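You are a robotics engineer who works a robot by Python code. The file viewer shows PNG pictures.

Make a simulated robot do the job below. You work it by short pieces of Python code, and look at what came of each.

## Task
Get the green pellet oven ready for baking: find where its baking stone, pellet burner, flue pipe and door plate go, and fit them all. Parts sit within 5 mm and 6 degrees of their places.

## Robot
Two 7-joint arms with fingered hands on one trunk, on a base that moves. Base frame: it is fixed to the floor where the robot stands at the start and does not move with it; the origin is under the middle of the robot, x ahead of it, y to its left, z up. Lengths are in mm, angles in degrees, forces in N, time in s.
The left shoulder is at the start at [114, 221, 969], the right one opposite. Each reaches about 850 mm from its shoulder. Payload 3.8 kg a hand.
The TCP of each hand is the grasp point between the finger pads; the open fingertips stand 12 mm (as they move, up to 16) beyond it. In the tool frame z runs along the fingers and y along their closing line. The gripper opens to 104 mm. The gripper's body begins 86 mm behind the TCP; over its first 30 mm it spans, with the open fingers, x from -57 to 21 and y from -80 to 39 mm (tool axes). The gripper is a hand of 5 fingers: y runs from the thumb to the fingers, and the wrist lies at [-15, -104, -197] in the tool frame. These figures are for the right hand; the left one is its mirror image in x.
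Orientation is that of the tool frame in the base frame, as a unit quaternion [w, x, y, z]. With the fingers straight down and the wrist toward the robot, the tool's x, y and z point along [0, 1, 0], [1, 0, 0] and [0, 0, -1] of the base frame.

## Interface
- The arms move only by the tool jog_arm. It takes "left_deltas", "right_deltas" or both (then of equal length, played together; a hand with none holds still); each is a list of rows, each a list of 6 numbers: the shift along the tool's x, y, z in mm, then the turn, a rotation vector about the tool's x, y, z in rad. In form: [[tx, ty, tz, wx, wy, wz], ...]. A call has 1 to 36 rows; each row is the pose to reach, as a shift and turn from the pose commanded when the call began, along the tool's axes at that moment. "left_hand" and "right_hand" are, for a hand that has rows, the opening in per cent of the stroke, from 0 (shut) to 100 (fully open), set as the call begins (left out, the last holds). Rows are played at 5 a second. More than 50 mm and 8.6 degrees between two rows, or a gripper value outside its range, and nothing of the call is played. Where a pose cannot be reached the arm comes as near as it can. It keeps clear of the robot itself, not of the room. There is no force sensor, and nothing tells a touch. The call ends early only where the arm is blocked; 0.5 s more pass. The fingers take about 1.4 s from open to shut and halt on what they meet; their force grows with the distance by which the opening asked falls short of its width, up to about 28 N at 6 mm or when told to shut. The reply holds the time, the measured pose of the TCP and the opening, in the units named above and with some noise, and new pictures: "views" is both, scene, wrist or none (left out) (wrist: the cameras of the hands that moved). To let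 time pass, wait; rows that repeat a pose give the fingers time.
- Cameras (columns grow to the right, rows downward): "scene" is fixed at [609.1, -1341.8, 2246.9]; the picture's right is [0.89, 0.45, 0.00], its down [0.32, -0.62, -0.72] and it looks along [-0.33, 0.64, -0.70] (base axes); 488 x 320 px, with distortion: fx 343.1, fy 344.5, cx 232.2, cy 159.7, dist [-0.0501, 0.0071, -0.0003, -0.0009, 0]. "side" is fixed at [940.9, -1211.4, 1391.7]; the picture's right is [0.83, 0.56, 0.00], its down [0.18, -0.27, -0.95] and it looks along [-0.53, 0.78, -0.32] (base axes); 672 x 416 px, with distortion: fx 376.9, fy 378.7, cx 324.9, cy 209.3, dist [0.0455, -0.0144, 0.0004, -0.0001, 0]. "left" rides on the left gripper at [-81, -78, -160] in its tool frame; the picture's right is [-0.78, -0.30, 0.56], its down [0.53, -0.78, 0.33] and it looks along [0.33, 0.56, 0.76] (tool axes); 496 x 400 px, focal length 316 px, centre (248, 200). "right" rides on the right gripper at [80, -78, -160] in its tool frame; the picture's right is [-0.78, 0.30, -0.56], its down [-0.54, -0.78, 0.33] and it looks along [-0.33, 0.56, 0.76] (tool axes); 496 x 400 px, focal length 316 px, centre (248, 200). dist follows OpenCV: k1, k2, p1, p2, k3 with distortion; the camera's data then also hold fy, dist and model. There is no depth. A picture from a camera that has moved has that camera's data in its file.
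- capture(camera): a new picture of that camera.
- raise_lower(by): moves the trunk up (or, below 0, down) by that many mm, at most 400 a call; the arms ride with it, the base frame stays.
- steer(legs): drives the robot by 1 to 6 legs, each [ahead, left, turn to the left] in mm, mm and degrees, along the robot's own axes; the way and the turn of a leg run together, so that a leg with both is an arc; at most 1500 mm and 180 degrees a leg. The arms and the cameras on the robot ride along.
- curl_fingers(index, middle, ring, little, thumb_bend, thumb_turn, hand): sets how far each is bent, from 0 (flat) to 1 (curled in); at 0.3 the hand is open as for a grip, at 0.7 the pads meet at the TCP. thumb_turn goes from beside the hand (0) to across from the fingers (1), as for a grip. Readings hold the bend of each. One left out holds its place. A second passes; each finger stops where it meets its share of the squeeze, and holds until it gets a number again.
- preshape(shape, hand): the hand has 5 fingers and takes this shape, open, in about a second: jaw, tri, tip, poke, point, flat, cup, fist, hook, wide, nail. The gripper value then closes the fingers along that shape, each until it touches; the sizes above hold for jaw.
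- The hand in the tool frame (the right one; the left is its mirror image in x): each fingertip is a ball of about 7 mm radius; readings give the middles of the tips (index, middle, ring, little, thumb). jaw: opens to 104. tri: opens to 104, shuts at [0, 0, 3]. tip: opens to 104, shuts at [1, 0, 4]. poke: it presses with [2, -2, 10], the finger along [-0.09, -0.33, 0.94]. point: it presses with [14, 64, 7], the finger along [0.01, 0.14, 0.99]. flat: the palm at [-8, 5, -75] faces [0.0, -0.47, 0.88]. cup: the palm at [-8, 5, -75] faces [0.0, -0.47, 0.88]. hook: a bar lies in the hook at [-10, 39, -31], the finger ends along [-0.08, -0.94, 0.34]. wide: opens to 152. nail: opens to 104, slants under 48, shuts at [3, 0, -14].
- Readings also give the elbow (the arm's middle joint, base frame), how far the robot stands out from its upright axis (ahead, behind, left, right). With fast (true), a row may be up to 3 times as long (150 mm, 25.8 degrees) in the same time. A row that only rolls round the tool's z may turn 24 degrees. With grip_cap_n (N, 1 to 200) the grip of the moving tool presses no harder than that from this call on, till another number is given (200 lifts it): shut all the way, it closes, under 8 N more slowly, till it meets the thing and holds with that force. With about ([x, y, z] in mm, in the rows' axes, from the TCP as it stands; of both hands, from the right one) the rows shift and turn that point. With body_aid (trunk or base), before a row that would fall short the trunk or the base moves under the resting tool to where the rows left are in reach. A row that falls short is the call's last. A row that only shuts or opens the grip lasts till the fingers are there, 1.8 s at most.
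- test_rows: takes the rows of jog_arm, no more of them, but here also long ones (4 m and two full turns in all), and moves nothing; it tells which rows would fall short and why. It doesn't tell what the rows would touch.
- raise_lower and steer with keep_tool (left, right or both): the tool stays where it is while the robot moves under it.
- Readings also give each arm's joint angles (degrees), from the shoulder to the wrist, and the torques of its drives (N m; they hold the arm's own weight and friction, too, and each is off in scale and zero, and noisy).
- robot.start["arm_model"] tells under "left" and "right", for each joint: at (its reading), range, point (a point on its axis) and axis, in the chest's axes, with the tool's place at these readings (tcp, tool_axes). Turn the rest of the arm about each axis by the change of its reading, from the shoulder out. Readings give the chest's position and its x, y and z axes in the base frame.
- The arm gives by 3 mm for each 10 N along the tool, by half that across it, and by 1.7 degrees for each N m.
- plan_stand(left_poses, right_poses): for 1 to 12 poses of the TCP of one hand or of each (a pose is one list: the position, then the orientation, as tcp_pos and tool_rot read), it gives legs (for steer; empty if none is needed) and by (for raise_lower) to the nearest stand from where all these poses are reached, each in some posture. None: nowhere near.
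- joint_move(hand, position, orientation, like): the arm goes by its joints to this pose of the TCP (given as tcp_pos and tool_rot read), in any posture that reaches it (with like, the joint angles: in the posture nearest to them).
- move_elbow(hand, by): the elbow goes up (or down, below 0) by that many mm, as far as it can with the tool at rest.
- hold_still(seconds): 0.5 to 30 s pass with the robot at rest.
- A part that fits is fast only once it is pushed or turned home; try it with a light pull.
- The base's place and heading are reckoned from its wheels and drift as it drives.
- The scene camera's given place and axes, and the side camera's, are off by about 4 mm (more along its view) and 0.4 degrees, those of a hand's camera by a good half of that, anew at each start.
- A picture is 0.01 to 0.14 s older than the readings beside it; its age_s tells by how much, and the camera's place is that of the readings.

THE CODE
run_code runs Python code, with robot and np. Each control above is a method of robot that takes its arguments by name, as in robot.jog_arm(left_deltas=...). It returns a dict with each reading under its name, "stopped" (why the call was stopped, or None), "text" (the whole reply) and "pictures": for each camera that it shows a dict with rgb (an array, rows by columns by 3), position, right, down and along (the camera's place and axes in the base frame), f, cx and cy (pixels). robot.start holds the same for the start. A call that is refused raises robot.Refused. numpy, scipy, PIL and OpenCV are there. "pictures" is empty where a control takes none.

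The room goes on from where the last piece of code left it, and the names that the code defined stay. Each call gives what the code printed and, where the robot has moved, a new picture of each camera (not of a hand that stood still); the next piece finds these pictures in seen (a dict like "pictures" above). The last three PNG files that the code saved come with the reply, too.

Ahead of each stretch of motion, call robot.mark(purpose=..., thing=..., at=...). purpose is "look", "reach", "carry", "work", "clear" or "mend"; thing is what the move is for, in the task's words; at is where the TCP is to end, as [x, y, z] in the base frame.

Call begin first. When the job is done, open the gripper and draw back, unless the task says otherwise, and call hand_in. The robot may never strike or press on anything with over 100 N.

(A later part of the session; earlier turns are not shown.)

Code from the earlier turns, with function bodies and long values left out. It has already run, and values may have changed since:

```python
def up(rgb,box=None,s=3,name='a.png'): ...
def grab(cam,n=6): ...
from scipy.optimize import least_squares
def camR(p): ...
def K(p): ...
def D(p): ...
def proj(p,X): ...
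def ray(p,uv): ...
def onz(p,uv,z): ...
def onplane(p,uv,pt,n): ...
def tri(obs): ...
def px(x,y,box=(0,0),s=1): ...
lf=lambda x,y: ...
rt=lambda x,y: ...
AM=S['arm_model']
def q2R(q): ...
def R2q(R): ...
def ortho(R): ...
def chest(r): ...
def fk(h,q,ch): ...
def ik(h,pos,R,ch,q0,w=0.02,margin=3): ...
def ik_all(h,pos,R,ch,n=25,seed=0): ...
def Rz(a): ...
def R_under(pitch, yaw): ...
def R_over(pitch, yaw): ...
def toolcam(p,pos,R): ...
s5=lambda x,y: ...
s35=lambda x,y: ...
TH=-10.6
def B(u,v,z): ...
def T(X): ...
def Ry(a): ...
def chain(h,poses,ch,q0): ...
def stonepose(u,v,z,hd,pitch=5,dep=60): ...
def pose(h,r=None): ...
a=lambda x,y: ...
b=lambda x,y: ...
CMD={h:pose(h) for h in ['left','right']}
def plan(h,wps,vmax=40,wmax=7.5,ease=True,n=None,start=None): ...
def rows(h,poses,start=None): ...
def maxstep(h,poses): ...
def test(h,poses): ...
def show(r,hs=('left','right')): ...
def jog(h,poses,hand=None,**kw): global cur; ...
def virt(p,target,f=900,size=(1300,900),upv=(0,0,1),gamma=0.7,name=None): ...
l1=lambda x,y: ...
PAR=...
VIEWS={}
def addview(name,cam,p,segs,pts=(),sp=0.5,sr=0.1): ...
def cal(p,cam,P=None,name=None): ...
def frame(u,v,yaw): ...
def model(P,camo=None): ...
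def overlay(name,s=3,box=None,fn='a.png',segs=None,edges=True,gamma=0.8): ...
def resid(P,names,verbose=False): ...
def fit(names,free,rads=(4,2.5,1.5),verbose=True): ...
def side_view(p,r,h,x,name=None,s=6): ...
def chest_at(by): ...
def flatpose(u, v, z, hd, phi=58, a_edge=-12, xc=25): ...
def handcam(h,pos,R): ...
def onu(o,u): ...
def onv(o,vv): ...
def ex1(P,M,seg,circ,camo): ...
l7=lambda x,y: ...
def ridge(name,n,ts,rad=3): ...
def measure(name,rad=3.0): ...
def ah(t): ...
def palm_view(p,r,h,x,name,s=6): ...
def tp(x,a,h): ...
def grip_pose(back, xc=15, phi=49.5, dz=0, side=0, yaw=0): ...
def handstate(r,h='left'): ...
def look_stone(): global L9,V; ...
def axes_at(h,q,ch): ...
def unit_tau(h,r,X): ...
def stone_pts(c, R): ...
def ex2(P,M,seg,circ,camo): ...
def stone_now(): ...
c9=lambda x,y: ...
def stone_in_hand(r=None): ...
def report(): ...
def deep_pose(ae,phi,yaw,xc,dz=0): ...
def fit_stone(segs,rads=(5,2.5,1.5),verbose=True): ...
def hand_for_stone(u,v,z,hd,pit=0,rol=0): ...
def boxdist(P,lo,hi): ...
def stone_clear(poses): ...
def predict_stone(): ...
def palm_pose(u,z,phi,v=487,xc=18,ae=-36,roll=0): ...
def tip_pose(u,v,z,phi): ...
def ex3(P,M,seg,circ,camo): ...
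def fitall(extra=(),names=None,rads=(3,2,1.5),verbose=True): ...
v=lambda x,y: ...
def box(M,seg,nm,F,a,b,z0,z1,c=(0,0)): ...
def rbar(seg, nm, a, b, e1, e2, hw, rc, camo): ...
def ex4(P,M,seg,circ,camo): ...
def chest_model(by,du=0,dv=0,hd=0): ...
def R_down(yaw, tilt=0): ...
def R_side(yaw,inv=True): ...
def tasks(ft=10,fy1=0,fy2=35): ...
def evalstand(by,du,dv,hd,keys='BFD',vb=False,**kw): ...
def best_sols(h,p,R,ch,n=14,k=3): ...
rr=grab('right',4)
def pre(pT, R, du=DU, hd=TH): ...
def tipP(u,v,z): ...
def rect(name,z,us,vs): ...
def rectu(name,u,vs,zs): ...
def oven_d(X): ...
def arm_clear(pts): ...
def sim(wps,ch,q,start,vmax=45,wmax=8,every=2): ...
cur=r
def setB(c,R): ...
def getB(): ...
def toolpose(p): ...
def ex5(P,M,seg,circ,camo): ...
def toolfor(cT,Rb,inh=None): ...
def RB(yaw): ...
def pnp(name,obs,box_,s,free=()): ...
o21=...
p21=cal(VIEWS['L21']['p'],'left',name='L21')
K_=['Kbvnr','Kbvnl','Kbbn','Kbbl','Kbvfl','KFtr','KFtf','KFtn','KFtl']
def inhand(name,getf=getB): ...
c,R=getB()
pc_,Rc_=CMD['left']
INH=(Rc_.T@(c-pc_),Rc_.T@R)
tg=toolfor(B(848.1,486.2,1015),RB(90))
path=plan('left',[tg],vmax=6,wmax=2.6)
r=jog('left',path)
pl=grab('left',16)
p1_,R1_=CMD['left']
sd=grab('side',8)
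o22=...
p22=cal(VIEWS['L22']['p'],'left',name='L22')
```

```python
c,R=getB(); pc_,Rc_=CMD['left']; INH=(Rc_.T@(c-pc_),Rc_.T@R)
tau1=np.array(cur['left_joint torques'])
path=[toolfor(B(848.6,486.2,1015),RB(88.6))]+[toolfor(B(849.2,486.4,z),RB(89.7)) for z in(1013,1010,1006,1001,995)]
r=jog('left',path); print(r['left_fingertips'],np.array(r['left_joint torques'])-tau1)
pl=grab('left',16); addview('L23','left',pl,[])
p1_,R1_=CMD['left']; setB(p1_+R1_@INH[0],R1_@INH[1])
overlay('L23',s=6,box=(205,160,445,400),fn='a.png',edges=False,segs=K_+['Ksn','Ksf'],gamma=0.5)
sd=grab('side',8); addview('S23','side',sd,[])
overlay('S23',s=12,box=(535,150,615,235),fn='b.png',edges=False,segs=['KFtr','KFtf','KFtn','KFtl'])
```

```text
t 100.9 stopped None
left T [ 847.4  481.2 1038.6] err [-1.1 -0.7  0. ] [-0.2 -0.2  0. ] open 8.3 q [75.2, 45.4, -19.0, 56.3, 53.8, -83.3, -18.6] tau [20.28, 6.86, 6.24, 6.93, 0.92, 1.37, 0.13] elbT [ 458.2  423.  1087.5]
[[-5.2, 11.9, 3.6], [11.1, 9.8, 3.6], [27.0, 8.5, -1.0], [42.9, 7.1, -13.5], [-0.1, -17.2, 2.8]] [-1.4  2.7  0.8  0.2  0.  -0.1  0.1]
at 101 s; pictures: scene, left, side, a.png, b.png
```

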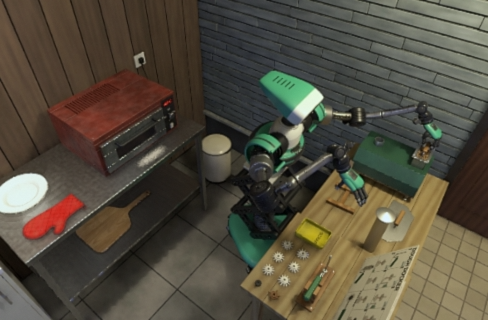

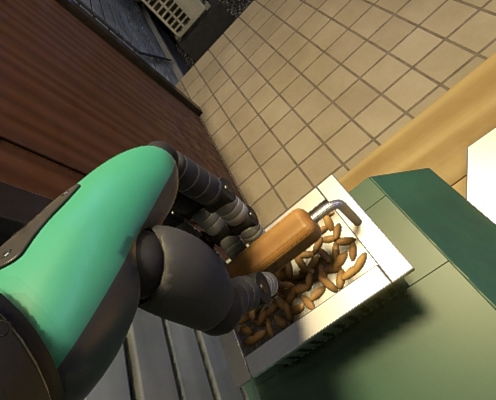

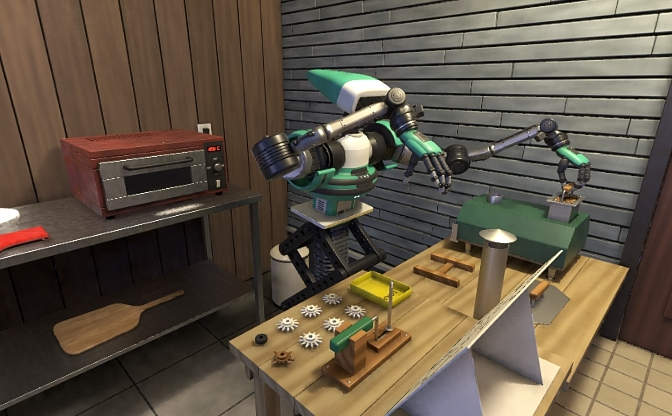

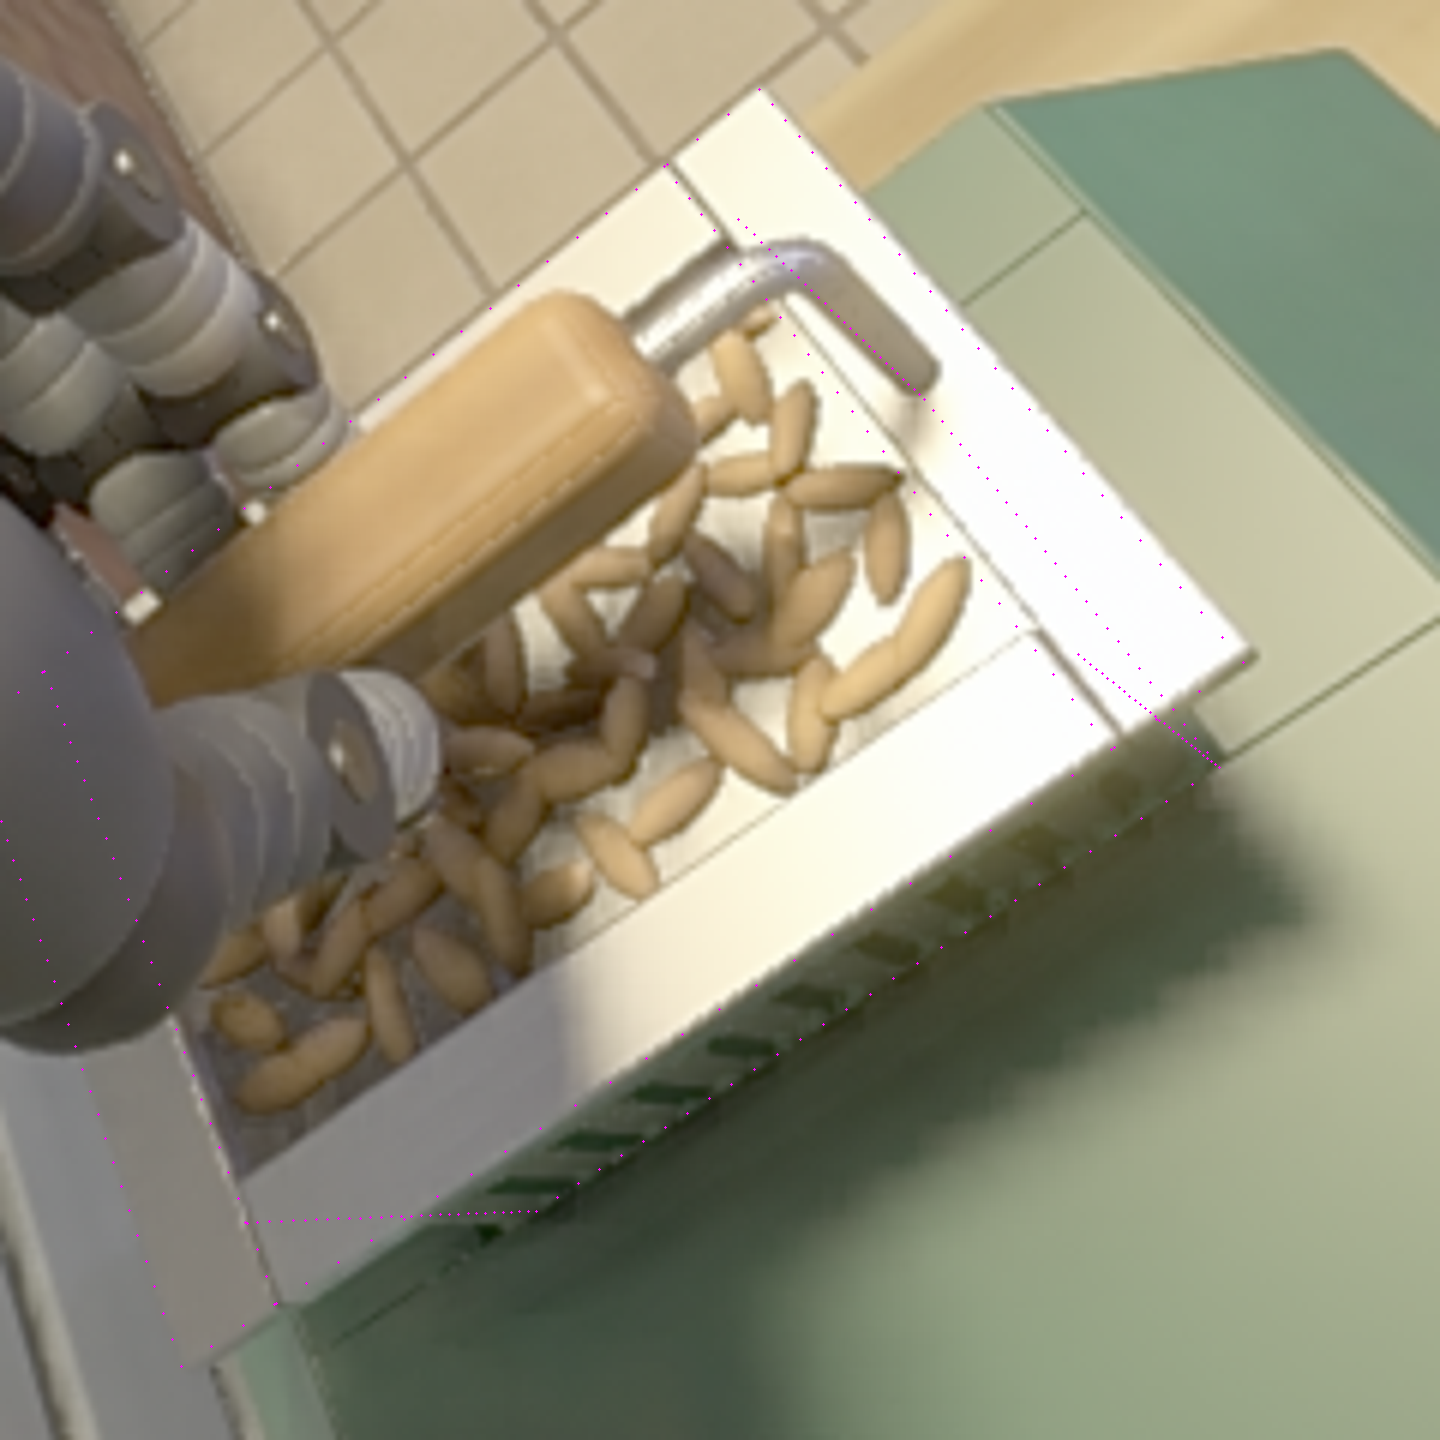

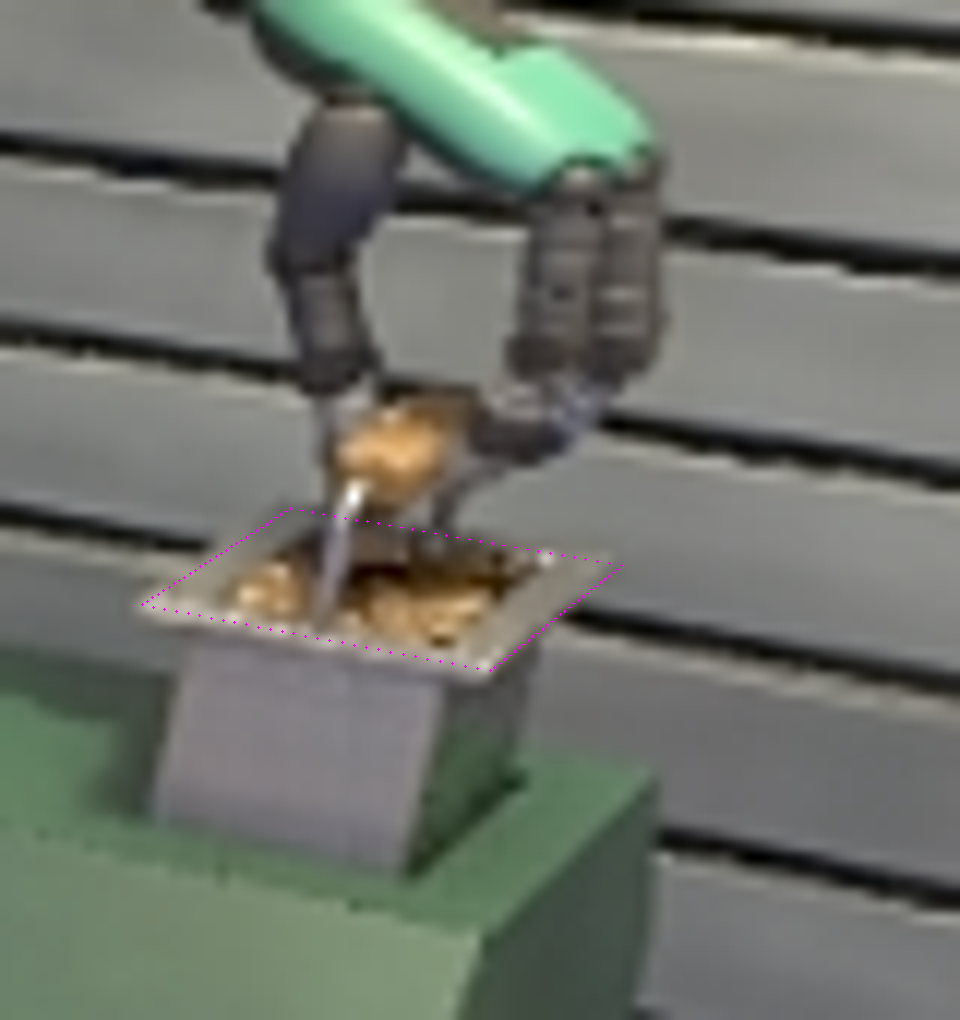

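```python
path=plan('left',[toolfor(B(849.8,487.0,931.0),RB(89.7))],vmax=11)
r=jog('left',path); print(r['left_fingertips'],np.array(r['left_joint torques'])-tau1)
pl=grab('left',16); addview('L24','left',pl,[])
p1_,R1_=CMD['left']; setB(p1_+R1_@INH[0],R1_@INH[1])
overlay('L24',s=6,box=(205,160,445,400),fn='a.png',edges=False,segs=['KFtr','KFtf','KFtn','KFtl','Ksn','Ksf'],gamma=0.6)
sd=grab('side',8); addview('S24','side',sd,[])
overlay('S24',s=12,box=(535,165,615,235),fn='b.png',edges=False,segs=['hn'])
```

```text
t 102.8 stopped None
left T [850.3 483.  976.1] err [1.1 0.6 1.5] [-0.2 -0.2  0. ] open 8.3 q [66.1, 45.7, -17.0, 58.2, 55.0, -76.9, -19.3] tau [19.12, 8.5, 5.93, 6.77, 0.97, 1.16, 0.1] elbT [ 444.6  424.5 1061.2]
[[-5.2, 11.9, 3.6], [11.1, 9.8, 3.6], [27.0, 8.5, -1.0], [42.9, 7.1, -13.5], [-0.1, -17.2, 2.8]] [-2.5  4.3  0.4  0.1  0.1 -0.3  0.1]
at 103 s; pictures: scene, left, side, a.png, b.png
```

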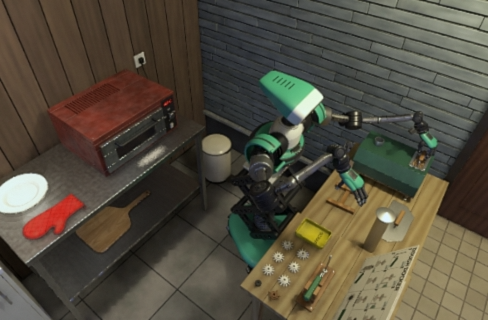

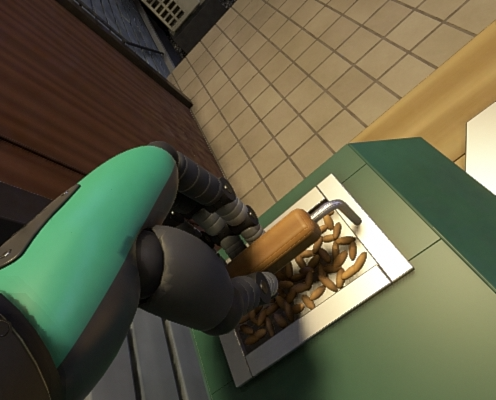

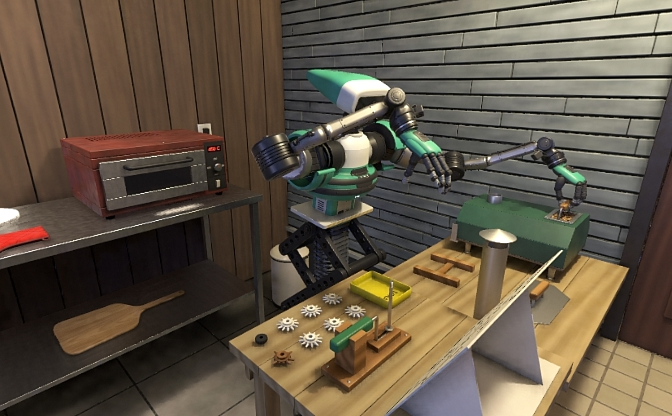

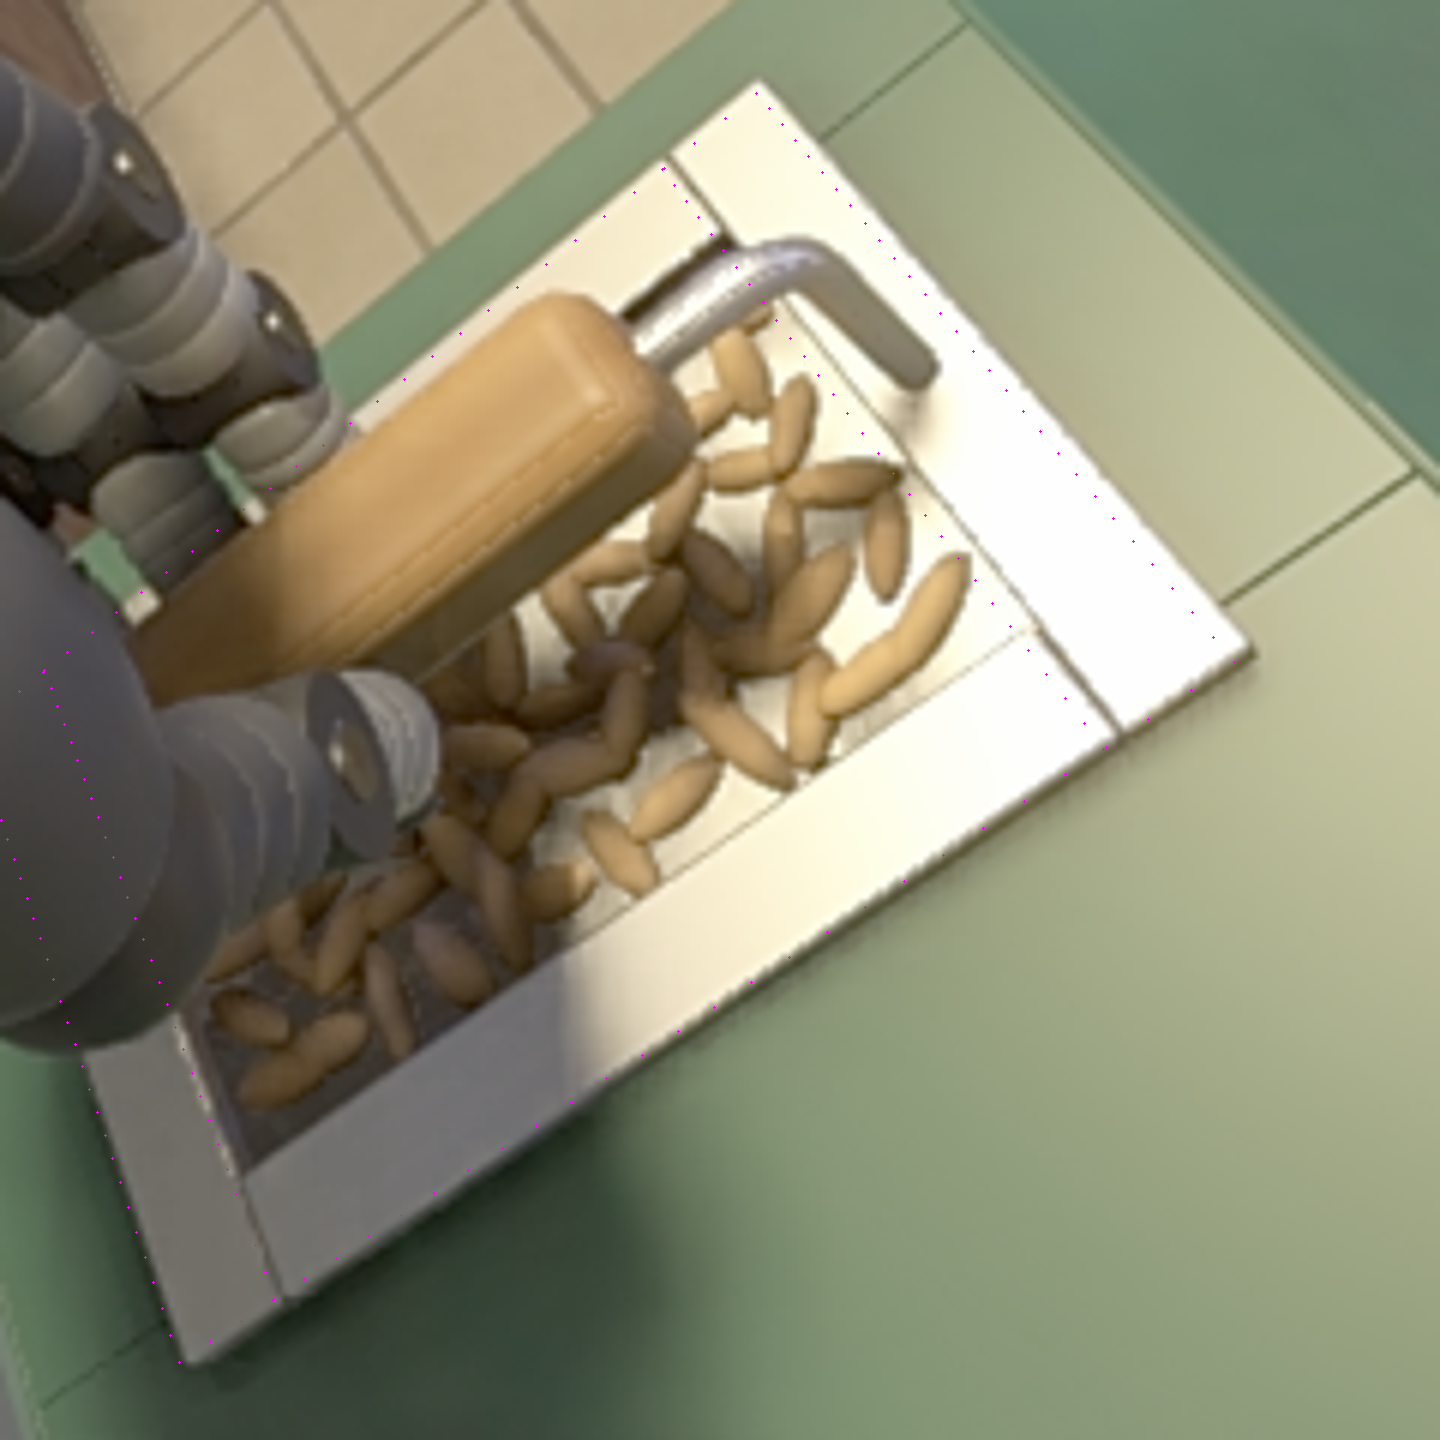

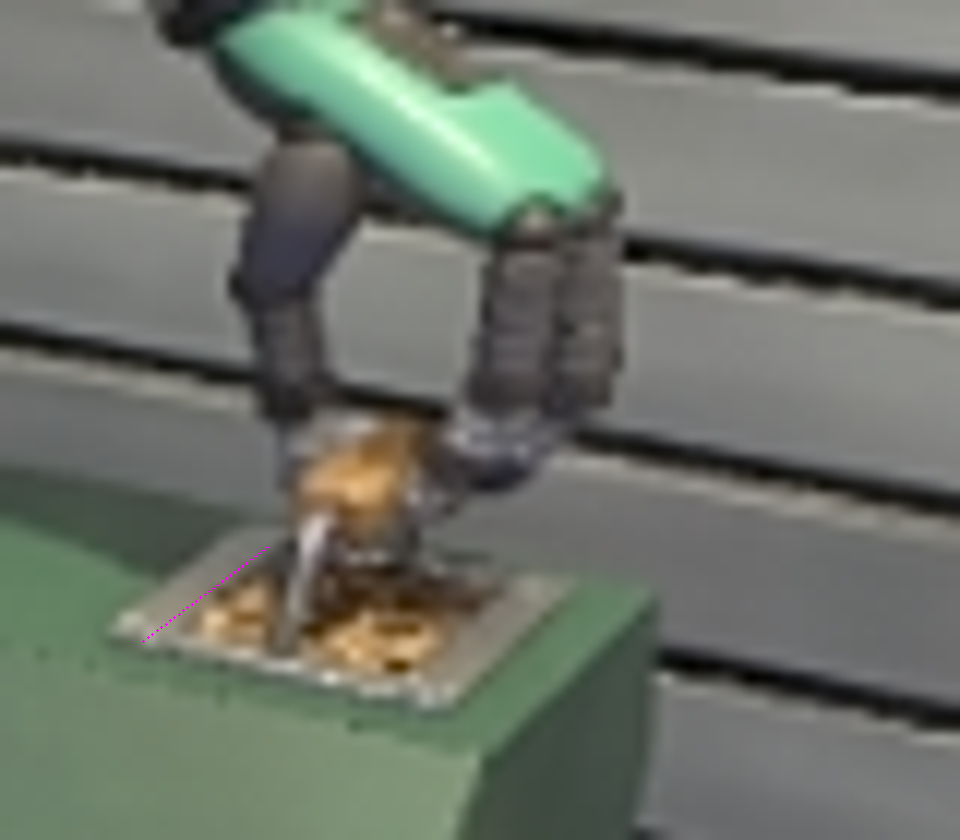

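```python
KEEP2=dict(PAR)
# flue and door in the present odometry frame, from the right camera's picture after the drive
VIEWS['R17']['segs']=[('fl',0.15,0.85),('fr',0.15,0.85),('fc',0,1),('dr',0.1,0.9),('dsr',0.1,0.9),('dt',0.03,0.3),('db',0.02,0.12)]
fit(['R17'],['fu','fv','du','dv'],rads=(3,2,1.5))
pR=cal(VIEWS['R17']['p'],'right',name='R17'); pR0=cal(rr,'right')
X,e=tri([(pR,px(715,157,(0,0),2.5)),(pR0,px(755,170,(0,0),2))]); print('sign top-left',T(X),e)
print('sign bottom-left',T(onz(pR,px(425,522,(0,0),2.5),770)), 'side table corner',T(onz(pR,px(483,298,(0,0),2.5),770)))
ch=chest(cur); qn=np.array(cur['left_joint angles']); rg=np.array(AM['left']['range'])
def mg(q): return np.minimum(q-rg[:,0],rg[:,1]-q).min()
for by in (150,230):
  ch_=chest_model(by,202,3,TH)
  for y1 in(-30,-15,0,15):
    s=best_sols('left',B(827,-67,880),R_side(y1),ch_,n=12,k=2)
    print(by,'pick',y1,[(q.round(0),round(mg(q))) for q in s])
  for y2 in(-15,0,15,30,45):
    s=best_sols('left',B(608,486,1100),R_side(y2),ch_,n=12,k=2)
    print(by,'place',y2,[(q.round(0),round(mg(q))) for q in s])
```

```text
R17  fl:-0.0/0.1 fr:0.0/0.1 fc:-0.7/0.5 dr:-0.0/0.1 dsr:0.0/0.0 dt:-0.1/0.0 db:0.0/0.0
fu=827.05(0.4) fv=-67.50(0.2) du=816.69(0.3) dv=169.03(0.3)
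sign top-left [ 987.  -177.4 1065.9] [-0.4 -0.8  0.4  1.2]
sign bottom-left [ 858.  -187.6  770. ] side table corner [1071.7 -138.8  770. ]
150 pick -30 [(array([ 51.,  24., -61.,  73., -28.,  27., -16.]), 47), (array([ 50.,  23., -59.,  73., -31.,  27., -14.]), 46)]
150 pick -15 [(array([  61.,   28.,  -82.,   83., -103.,  -14.,   72.]), 51), (array([ 42.,  21., -55.,  83., -38.,   6., -13.]), 44)]
150 pick 0 [(array([ 52.,  22., -74.,  86., -57., -24.,  16.]), 45), (array([  60.,   24.,  -84.,   86.,  124.,   30., -156.]), 16)]
150 pick 15 [(array([ 42.,  11., -64.,  84., -54., -37.,  -1.]), 34), (array([  62.,   16.,  -90.,   84.,  136.,   51., -164.]), 8)]
150 place -15 [(array([ 82., 116., -87.,  96.,   9.,  73., -12.]), 31), (array([ 80., 116., -85.,  96.,  11.,  73., -13.]), 31)]
150 place 0 [(array([ -5.,  34.,  62., 111., -63.,  79.,  40.]), 33), (array([   3.,   30.,   62.,  111.,  111.,  -85., -137.]), 30)]
150 place 15 [(array([-44.,  40.,  69., 124., -46.,  41.,  31.]), 20), (array([-13.,  28.,  63., 124., -73.,  63.,  48.]), 20)]
150 place 30 [(array([ 107.,  138., -101.,  136.,  -16.,    8.,    8.]), 8), (array([-57.,  39.,  72., 136., -65.,  16.,  51.]), 8)]
150 place 45 []
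230 pick -30 [(array([ 46.,  11., -58.,  45., -22.,  42., -31.]), 34), (array([ 37.,   1., -27.,  45., -62.,  50., -19.]), 24)]
230 pick -15 [(array([ 34.,   9., -47.,  60., -27.,  22., -36.]), 32), (array([ 28.,   2., -32.,  60., -56.,  27., -22.]), 25)]
230 pick 0 [(array([  64.,   13., -109.,   64.,  112.,   41., -123.]), 36), (array([ 42.,  13., -71.,  64., -99., -21.,  53.]), 36)]
230 pick 15 [(array([ 40.,   5., -70.,  62., -75., -35.,  27.]), 28), (array([  41.,    6.,  -72.,   62.,  106.,   36., -152.]), 20)]
230 place -15 [(array([ 65., 107., -90.,  90.,  18.,  74., -29.]), 40), (array([  81.,  108., -102.,   90.,   12.,   73.,  -24.]), 39)]
230 place 0 [(array([-12.,  29.,  54., 105., -64.,  77.,  27.]), 38), (array([ -3.,  23.,  57., 105., -72.,  85.,  30.]), 30)]
230 place 15 [(array([-35.,  33.,  53., 118., -56.,  45.,  24.]), 26), (array([-23.,  25.,  54., 118., -69.,  55.,  31.]), 26)]
230 place 30 [(array([-31.,  23.,  50., 129., -85.,  34.,  44.]), 15), (array([-29.,  21.,  50., 129., -86.,  36.,  44.]), 15)]
230 place 45 [(array([ 109.,  129., -125.,  137.,  -45.,  -22.,   22.]), 7), (array([ 50., 120., -84., 137., -57., -47.,  56.]), 7)]
at 103 s; pictures: none, as the robot has not moved
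```

```python
FZ=880; FY=-25
Rf=R_side(FY); Fc=B(827,-67.5,FZ)
Gf=Fc+Rf[:,2]*5; PGf=Gf-Rf[:,2]*95
pL,RL=CMD['left']
qa,e=ik('left',pL+[0,0,55],RL,ch,qn,w=0.05)
qb,e=ik('left',PGf,Rf,ch,[55,35,-60,100,-30,20,-15],w=0.05); print(qa.round(0),qb.round(0),e)
camT=np.array([-81,-78,-160.])
for s in np.linspace(0,1,9):
    q=qa+(qb-qa)*s; p,R,pts=fk('left',q,ch); print(round(s,2),T(p).round(0),'z',T(R[:,2]).round(2),'y',T(R[:,1]).round(2),'elb',T(pts[3]).round(0),'wr',T(pts[5]).round(0),'cam',T(p+R@camT).round(0),arm_clear(pts))
```

```text
[ 74.  46. -18.  57.  54. -83. -19.] [ 37.  38. -57. 100. -28.  13. -18.] 0.020379256196366973
0.0 [ 849.  482. 1030.] z [ 0. -0. -1.] y [ 1.  -0.1  0. ] elb [ 457.  423. 1084.] wr [ 742.  512. 1224.] cam [ 756.  413. 1187.] (102, 131)
0.12 [ 884.  487. 1005.] z [ 0.1  0.3 -1. ] y [ 1.  -0.1  0.1] elb [ 455.  418. 1065.] wr [ 757.  467. 1188.] cam [ 776.  381. 1128.] (85, 112)
0.25 [916. 473. 990.] z [ 0.3  0.5 -0.8] y [ 0.9 -0.3  0.2] elb [ 451.  413. 1046.] wr [ 765.  419. 1146.] cam [ 787.  349. 1069.] (71, 94)
0.38 [942. 432. 981.] z [ 0.5  0.6 -0.7] y [ 0.9 -0.4  0.2] elb [ 445.  408. 1026.] wr [ 764.  371. 1101.] cam [ 788.  316. 1013.] (59, 74)
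0.5 [956. 363. 969.] z [ 0.7  0.6 -0.5] y [ 0.7 -0.6  0.2] elb [ 437.  403. 1007.] wr [ 753.  322. 1054.] cam [779. 280. 960.] (51, 52)
0.62 [948. 272. 953.] z [ 0.8  0.5 -0.3] y [ 0.5 -0.8  0.2] elb [427. 398. 989.] wr [ 731.  275. 1008.] cam [760. 240. 911.] (49, 33)
0.75 [912. 168. 930.] z [ 1.   0.2 -0.2] y [ 0.2 -1.   0.1] elb [414. 393. 971.] wr [700. 230. 964.] cam [729. 197. 867.] (53, 28)
0.88 [844.  63. 904.] z [ 1.  -0.1 -0.1] y [-0.1 -1.   0.1] elb [400. 388. 954.] wr [659. 187. 926.] cam [687. 152. 829.] (62, 37)
1.0 [745. -29. 880.] z [ 0.9 -0.4 -0. ] y [-0.4 -0.9 -0. ] elb [384. 383. 939.] wr [611. 149. 895.] cam [633. 109. 799.] (76, 51)
at 103 s; pictures: none, as the robot has not moved
```

```python
Rs_=[fk('left',qa+(qb-qa)*s,ch)[1] for s in(0.06,0.25,0.5,0.78)]
robot.mark(purpose='clear',thing='pellet burner',at=list(map(float,B(849,476,1025))))
path=[(pL+[0,0,-0.8],RL),(pL+[0,0,-0.3],RL),(pL+[0,0,1.5],RL),(pL+[0,0,8],RL)]+plan('left',[(B(849,476,1025),Rs_[0])],vmax=18,n=3,start=(pL+[0,0,8],RL))
r=jog('left',path,hand=70)
pl=grab('left',16); addview('L25','left',pl,[])
setB(B(849.5,486.4,932.7),RB(89.7))
overlay('L25',s=2.5,fn='a.png',edges=False,segs=['KFtr','KFtf','KFtn','KFtl','Ksn','Ksf','otr','otf'],gamma=0.6)
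```

```text
t 106.5 stopped None
left T [ 848.9  475.8 1025.6] err [-0.1 -0.2  0.6] [-0.2 -0.3 -0.2] open 72.2 q [68.0, 47.3, -19.0, 66.7, 50.0, -79.2, -15.5] tau [16.68, 6.22, 5.39, 4.51, 0.1, 1.05, -0.01] elbT [ 443.7  428.5 1065.2]
at 107 s; pictures: scene, left, side, a.png
```

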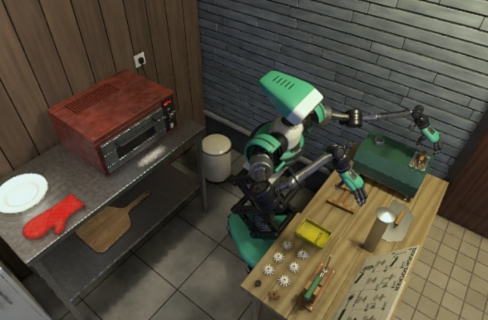

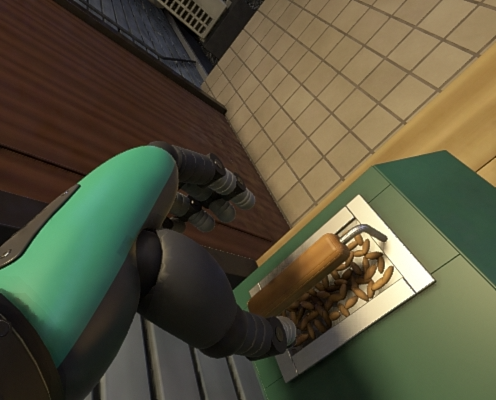

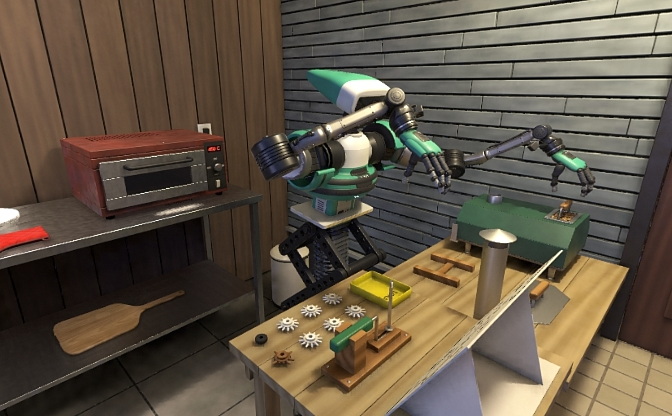

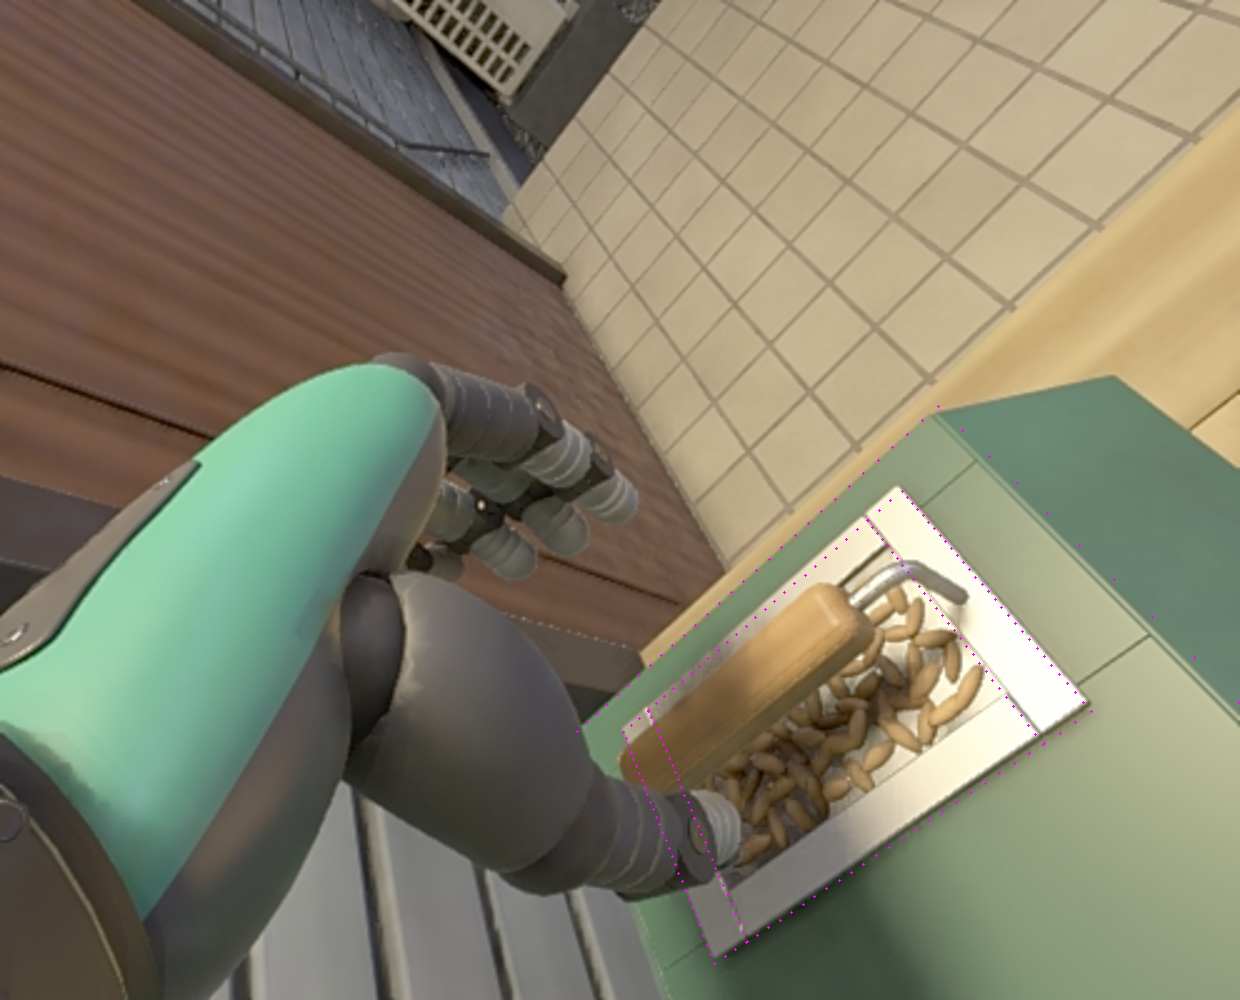

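```python
wps=[(B(850,400,1035),Rs_[1]),(B(828,262,1000),Rs_[2]),(B(775,90,925),Rs_[3]),(PGf+[0,0,3],Rf),(Gf,Rf)]
path=plan('left',wps,vmax=42,wmax=8)
qn=np.array(cur['left_joint angles'])
for (q,e,p),(pt,R) in list(zip(chain('left',path,chest(cur),qn),path)):
    tips=[T(pt+R@np.array(t)) for t in([-6,66,3],[27,67,0],[0,-60,2])]
    print(T(pt).round(0),q.round(0),round(e,1),'elb',T(p[3]).round(0),arm_clear(p),'cam',T(pt+R@camT).round(0),round(oven_d(pt+R@camT)),'tips',[round(np.hypot(t[0]-827,t[1]+67.5)-37) for t in tips])
rt_=robot.test_rows(left_deltas=rows('left',path)); print(rt_['text'])
```

```text
[ 850.  469. 1027.] [ 67.  48. -20.  70.  48. -79. -14.] 0.0 elb [ 440.  431. 1065.] (93, 124) cam [ 747.  375. 1165.] 236 tips [492, 524, 510]
[ 851.  453. 1031.] [ 64.  48. -21.  77.  45. -77. -12.] 0.0 elb [ 433.  433. 1057.] (90, 123) cam [ 740.  349. 1155.] 230 tips [474, 505, 495]
[ 851.  429. 1034.] [ 61.  49. -23.  85.  40. -76.  -9.] 0.0 elb [ 426.  435. 1048.] (88, 118) cam [ 731.  315. 1138.] 223 tips [450, 479, 474]
[ 850.  405. 1035.] [ 58.  50. -26.  93.  33. -74.  -6.] 0.0 elb [ 421.  435. 1040.] (86, 111) cam [ 722.  282. 1118.] 218 tips [423, 450, 452]
[ 848.  377. 1033.] [ 55.  50. -27.  99.  28. -72.  -5.] 0.0 elb [ 414.  437. 1032.] (86, 106) cam [ 708.  257. 1096.] 214 tips [391, 416, 430]
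[ 845.  348. 1027.] [ 52.  51. -30. 105.  23. -68.  -4.] 0.0 elb [ 405.  439. 1024.] (87, 101) cam [ 692.  234. 1070.] 211 tips [355, 378, 406]
[ 839.  316. 1018.] [ 49.  51. -32. 110.  16. -65.  -3.] 0.0 elb [ 398.  438. 1014.] (87, 92) cam [ 676.  211. 1041.] 209 tips [318, 337, 380]
[ 833.  284. 1007.] [ 46.  50. -35. 114.   8. -62.  -3.] 0.0 elb [ 392.  436. 1004.] (87, 84) cam [ 661.  191. 1011.] 206 tips [280, 297, 353]
[826. 253. 997.] [ 43.  50. -38. 117.   1. -59.  -3.] 0.0 elb [386. 433. 995.] (88, 79) cam [647. 176. 984.] 200 tips [242, 256, 328]
[817. 222. 985.] [ 40.  50. -41. 119.  -4. -53.  -3.] 0.0 elb [377. 434. 989.] (94, 76) cam [632. 166. 959.] 196 tips [203, 215, 302]
[807. 189. 970.] [ 37.  50. -43. 120. -10. -47.  -3.] 0.0 elb [369. 433. 981.] (99, 74) cam [618. 157. 933.] 194 tips [165, 174, 275]
[796. 157. 955.] [ 35.  49. -45. 120. -16. -40.  -3.] 0.0 elb [362. 430. 972.] (103, 75) cam [607. 148. 908.] 195 tips [128, 135, 247]
[786. 126. 940.] [ 33.  48. -47. 120. -22. -34.  -4.] 0.0 elb [357. 425. 963.] (107, 76) cam [599. 141. 884.] 199 tips [95, 100, 220]
[777.  96. 927.] [ 31.  47. -49. 118. -27. -27.  -5.] 0.0 elb [354. 419. 955.] (108, 76) cam [596. 135. 863.] 205 tips [68, 70, 193]
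[768.  68. 916.] [ 30.  45. -50. 116. -31. -19.  -5.] 0.0 elb [352. 413. 949.] (109, 73) cam [596. 131. 846.] 209 tips [50, 52, 167]
[758.  40. 904.] [ 29.  43. -50. 113. -34. -10.  -6.] 0.0 elb [351. 406. 941.] (110, 69) cam [598. 126. 830.] 214 tips [46, 47, 141]
[749.  14. 894.] [ 30.  41. -51. 109. -36.  -1.  -8.] 0.0 elb [354. 397. 935.] (106, 65) cam [605. 121. 816.] 219 tips [54, 55, 116]
[744. -11. 886.] [ 32.  39. -52. 105. -37.   8.  -9.] 0.0 elb [364. 387. 933.] (96, 59) cam [618. 114. 806.] 226 tips [65, 67, 90]
[748. -35. 882.] [ 36.  36. -55.  99. -38.  14. -10.] 0.0 elb [381. 374. 933.] (79, 55) cam [636. 103. 801.] 237 tips [71, 74, 63]
[778. -54. 881.] [ 40.  31. -56.  91. -38.  15.  -9.] 0.0 elb [405. 349. 932.] (60, 55) cam [666.  85. 800.] 255 tips [51, 54, 34]
[814. -65. 880.] [ 44.  25. -56.  82. -38.  19. -10.] 0.0 elb [427. 322. 935.] (47, 58) cam [702.  74. 799.] 266 tips [33, 34, 21]
[832. -70. 880.] [ 47.  22. -56.  76. -38.  21. -10.] 0.0 elb [438. 307. 938.] (45, 62) cam [719.  69. 799.] 271 tips [29, 30, 23]
every row is in reach
left fingertips at the last pose, as now bent (base frame): [[783.0, -259.0, 876.0], [783.0, -259.0, 893.0], [779.0, -258.0, 910.0], [768.0, -251.0, 924.0], [834.0, -187.0, 882.0]]
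at 107 s; pictures: scene, side
```

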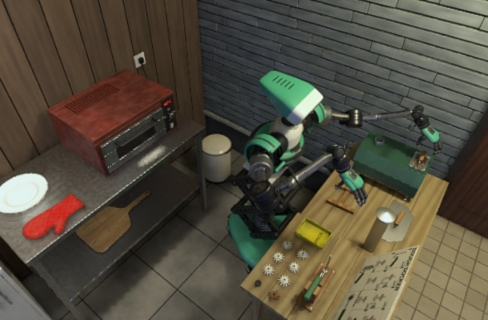

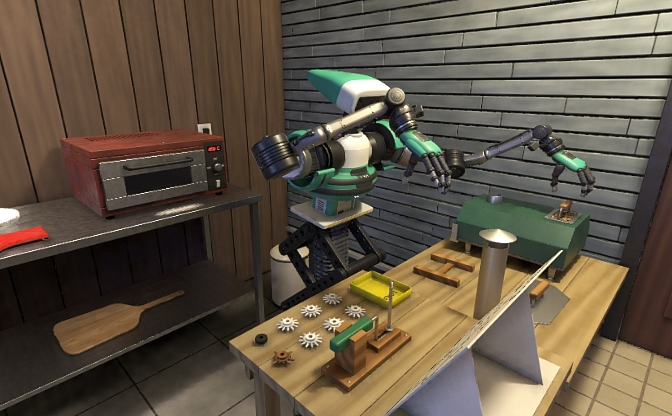

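```python
FZ=897; Fc=B(827,-67.5,FZ); Gf=Fc+Rf[:,2]*6; PGf=Gf-Rf[:,2]*95
wps=[(B(850,400,1035),Rs_[1]),(B(828,262,1005),Rs_[2]),(B(775,90,938),Rs_[3]),(PGf+[0,0,3],Rf),(Gf-Rf[:,2]*45,Rf),(Gf,Rf)]
path=plan('left',wps,vmax=38,wmax=8)
print([T(p).round(0) for p,_ in path[-7:]])
rt_=robot.test_rows(left_deltas=rows('left',path)); print(rt_['text'])
if 'every row' in rt_['text']:
    robot.mark(purpose='reach',thing='flue pipe',at=list(map(float,Gf)))
    r=jog('left',path,hand=100); print(r['left_fingertips'],r['left_bend'])
    pl=grab('left',16); addview('L26','left',pl,[])
    overlay('L26',s=2.5,fn='a.png',edges=False,segs=['fl','fr','fc'],gamma=0.6)
    sd=grab('side',8); addview('S26','side',sd,[])
    overlay('S26',s=7,box=(400,195,560,335),fn='b.png',edges=False,segs=['fl','fr','fc'])
```

```text
[array([757.,  34., 918.]), array([749.,   7., 909.]), array([745., -18., 902.]), array([756., -39., 899.]), array([796., -53., 897.]), array([821., -65., 897.]), array([832., -70., 897.])]
every row is in reach
left fingertips at the last pose, as now bent (base frame): [[784.0, -260.0, 893.0], [784.0, -260.0, 910.0], [780.0, -258.0, 927.0], [769.0, -251.0, 941.0], [834.0, -188.0, 899.0]]
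t 111.3 stopped None
left T [833.4 -70.4 896.4] err [ 0.9 -0.4 -0.6] [ 0.  -0.3 -0.1] open 98.6 q [49.0, 23.5, -57.8, 78.4, -35.8, 19.2, -9.2] tau [15.98, -0.55, 6.25, 5.61, 0.55, 0.2, 0.13] elbT [444.5 314.7 948.1]
[[-6.1, 57.3, 3.3], [10.2, 59.2, 4.3], [27.1, 59.8, 0.7], [42.9, 56.6, -18.9], [0.7, -60.3, 0.9]] [0.3, 0.3, 0.3, 0.3, 0.33, 0.97]
at 111 s; pictures: scene, left, side, a.png, b.png
```

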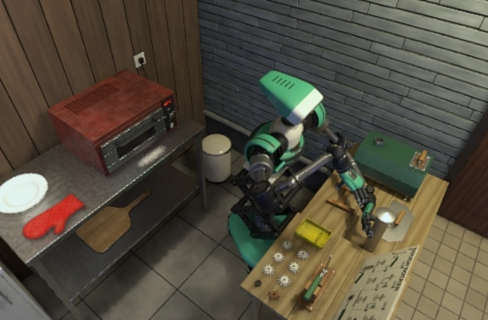

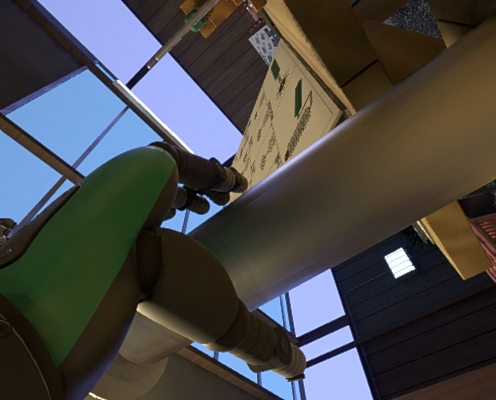

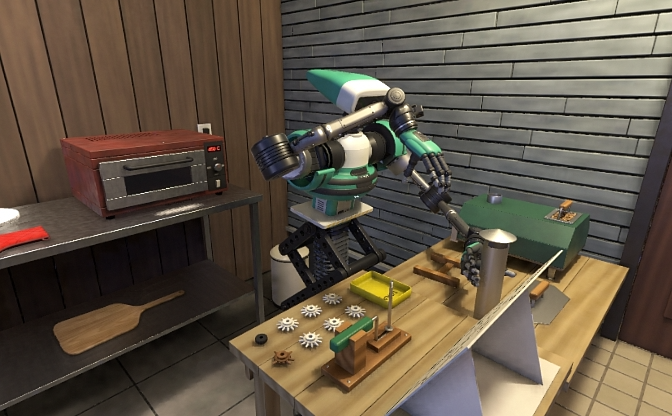

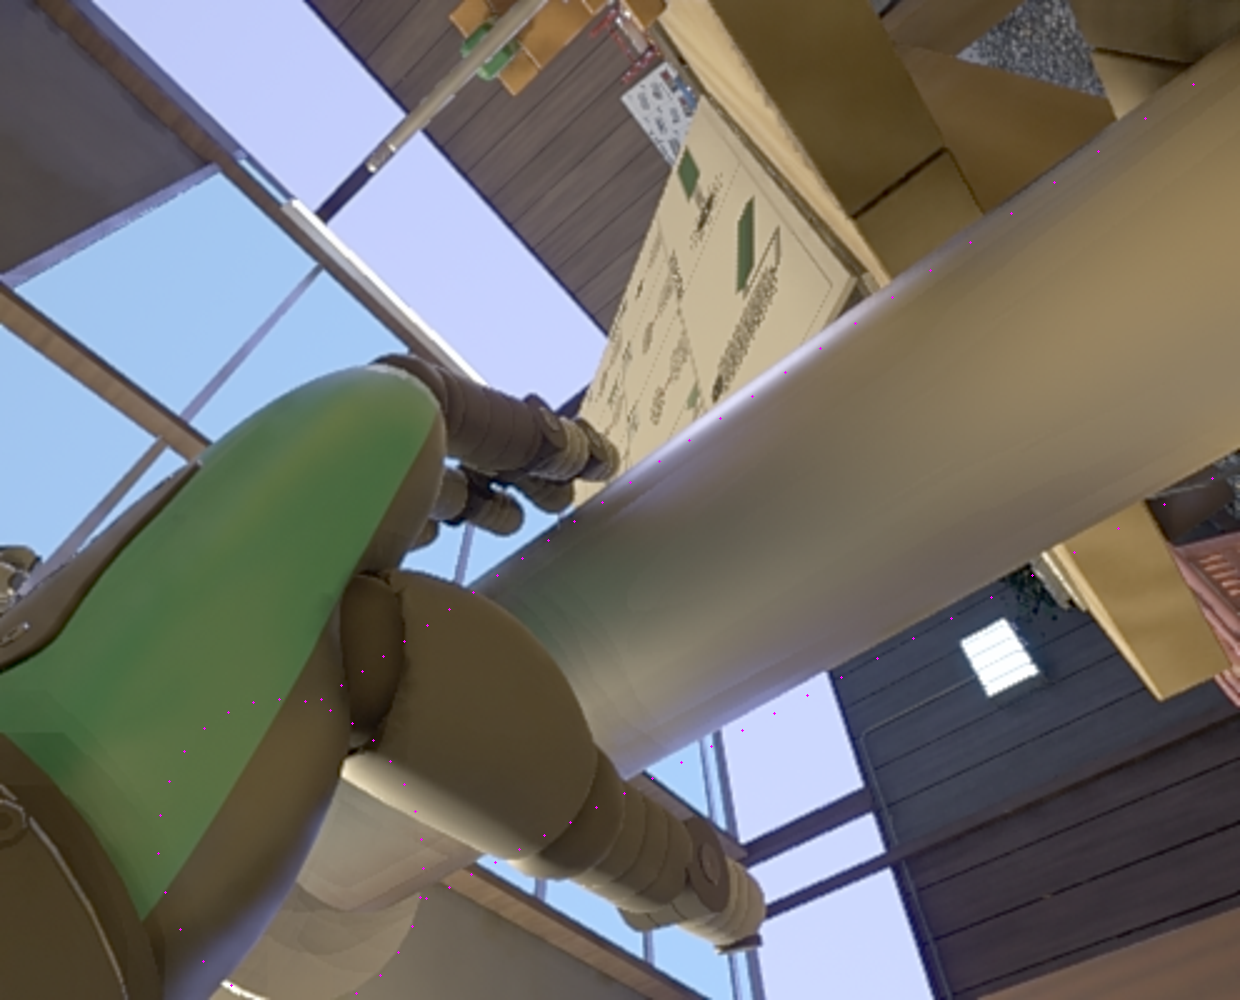

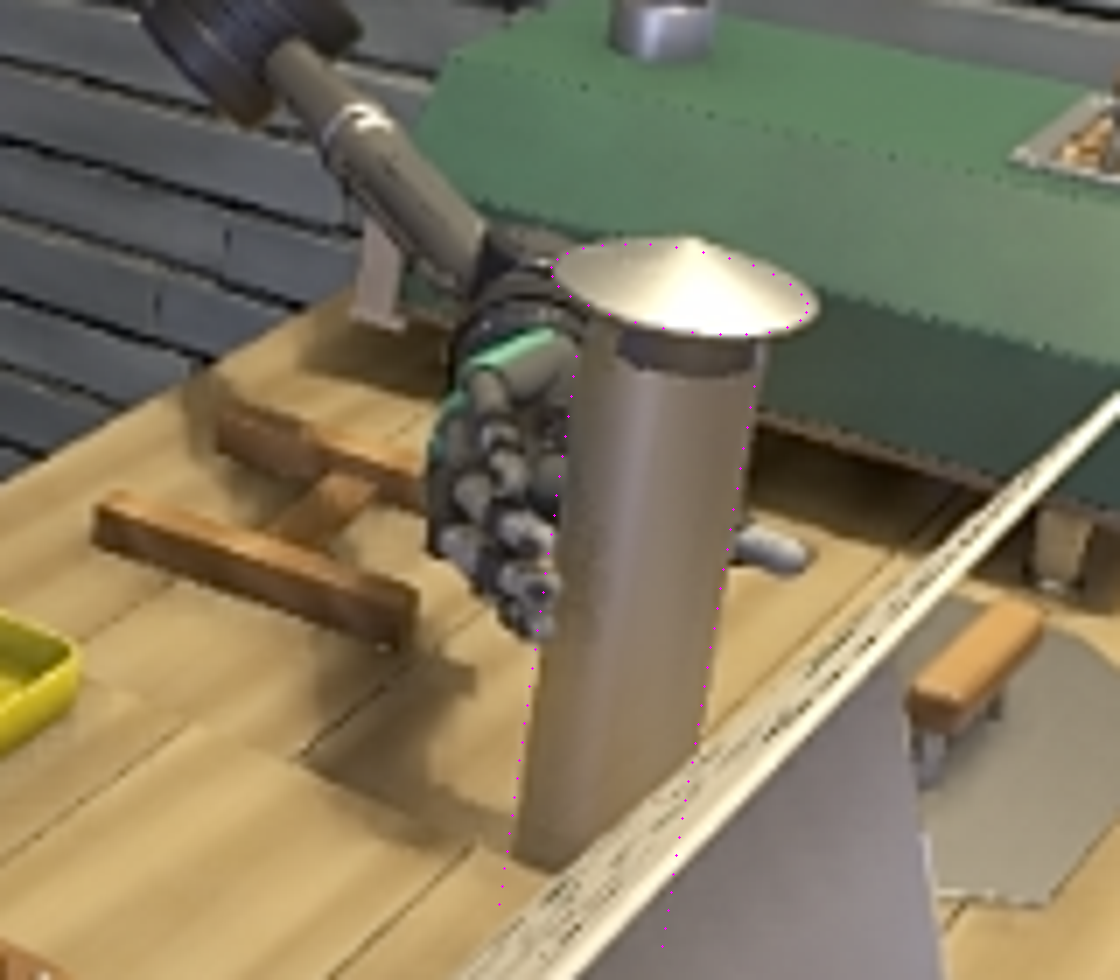

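```python
VIEWS['L26']['segs']=[('fr',0.1,0.7),('fl',0.15,0.75)]
fit(['L26'],['fu','fv'],rads=(10,4,1.5))
overlay('L26',s=2.5,fn='a.png',segs=['fl','fr','fc'],gamma=0.6)
p,R=toolpose(VIEWS['L26']['p']); print('pipe in tool',R.T@(B(PAR['fu'],PAR['fv'],p[2])-p))
p26=cal(VIEWS['L26']['p'],'left',name='L26')
t=np.linspace(0,2*np.pi,37)
for dz in(157,140,125,110,95):
    X=B(PAR['fu'],PAR['fv'],p[2]-dz)+29.8*np.stack([np.cos(t),np.sin(t),0*t],1); uv=proj(p26,X)
    print(dz,uv.min(0).round(0),uv.max(0).round(0))
```

```text
L26  fr:0.0/0.4 fl:0.1/0.3
fu=824.96(0.2) fv=-68.80(0.3)
pipe in tool [ 0.1  2.7 -8.8]
157 [481.  11.] [599. 133.]
140 [446.  42.] [546. 156.]
125 [416.  67.] [505. 176.]
110 [387.  89.] [467. 195.]
95 [360. 110.] [433. 212.]
at 111 s; pictures: a.png
```

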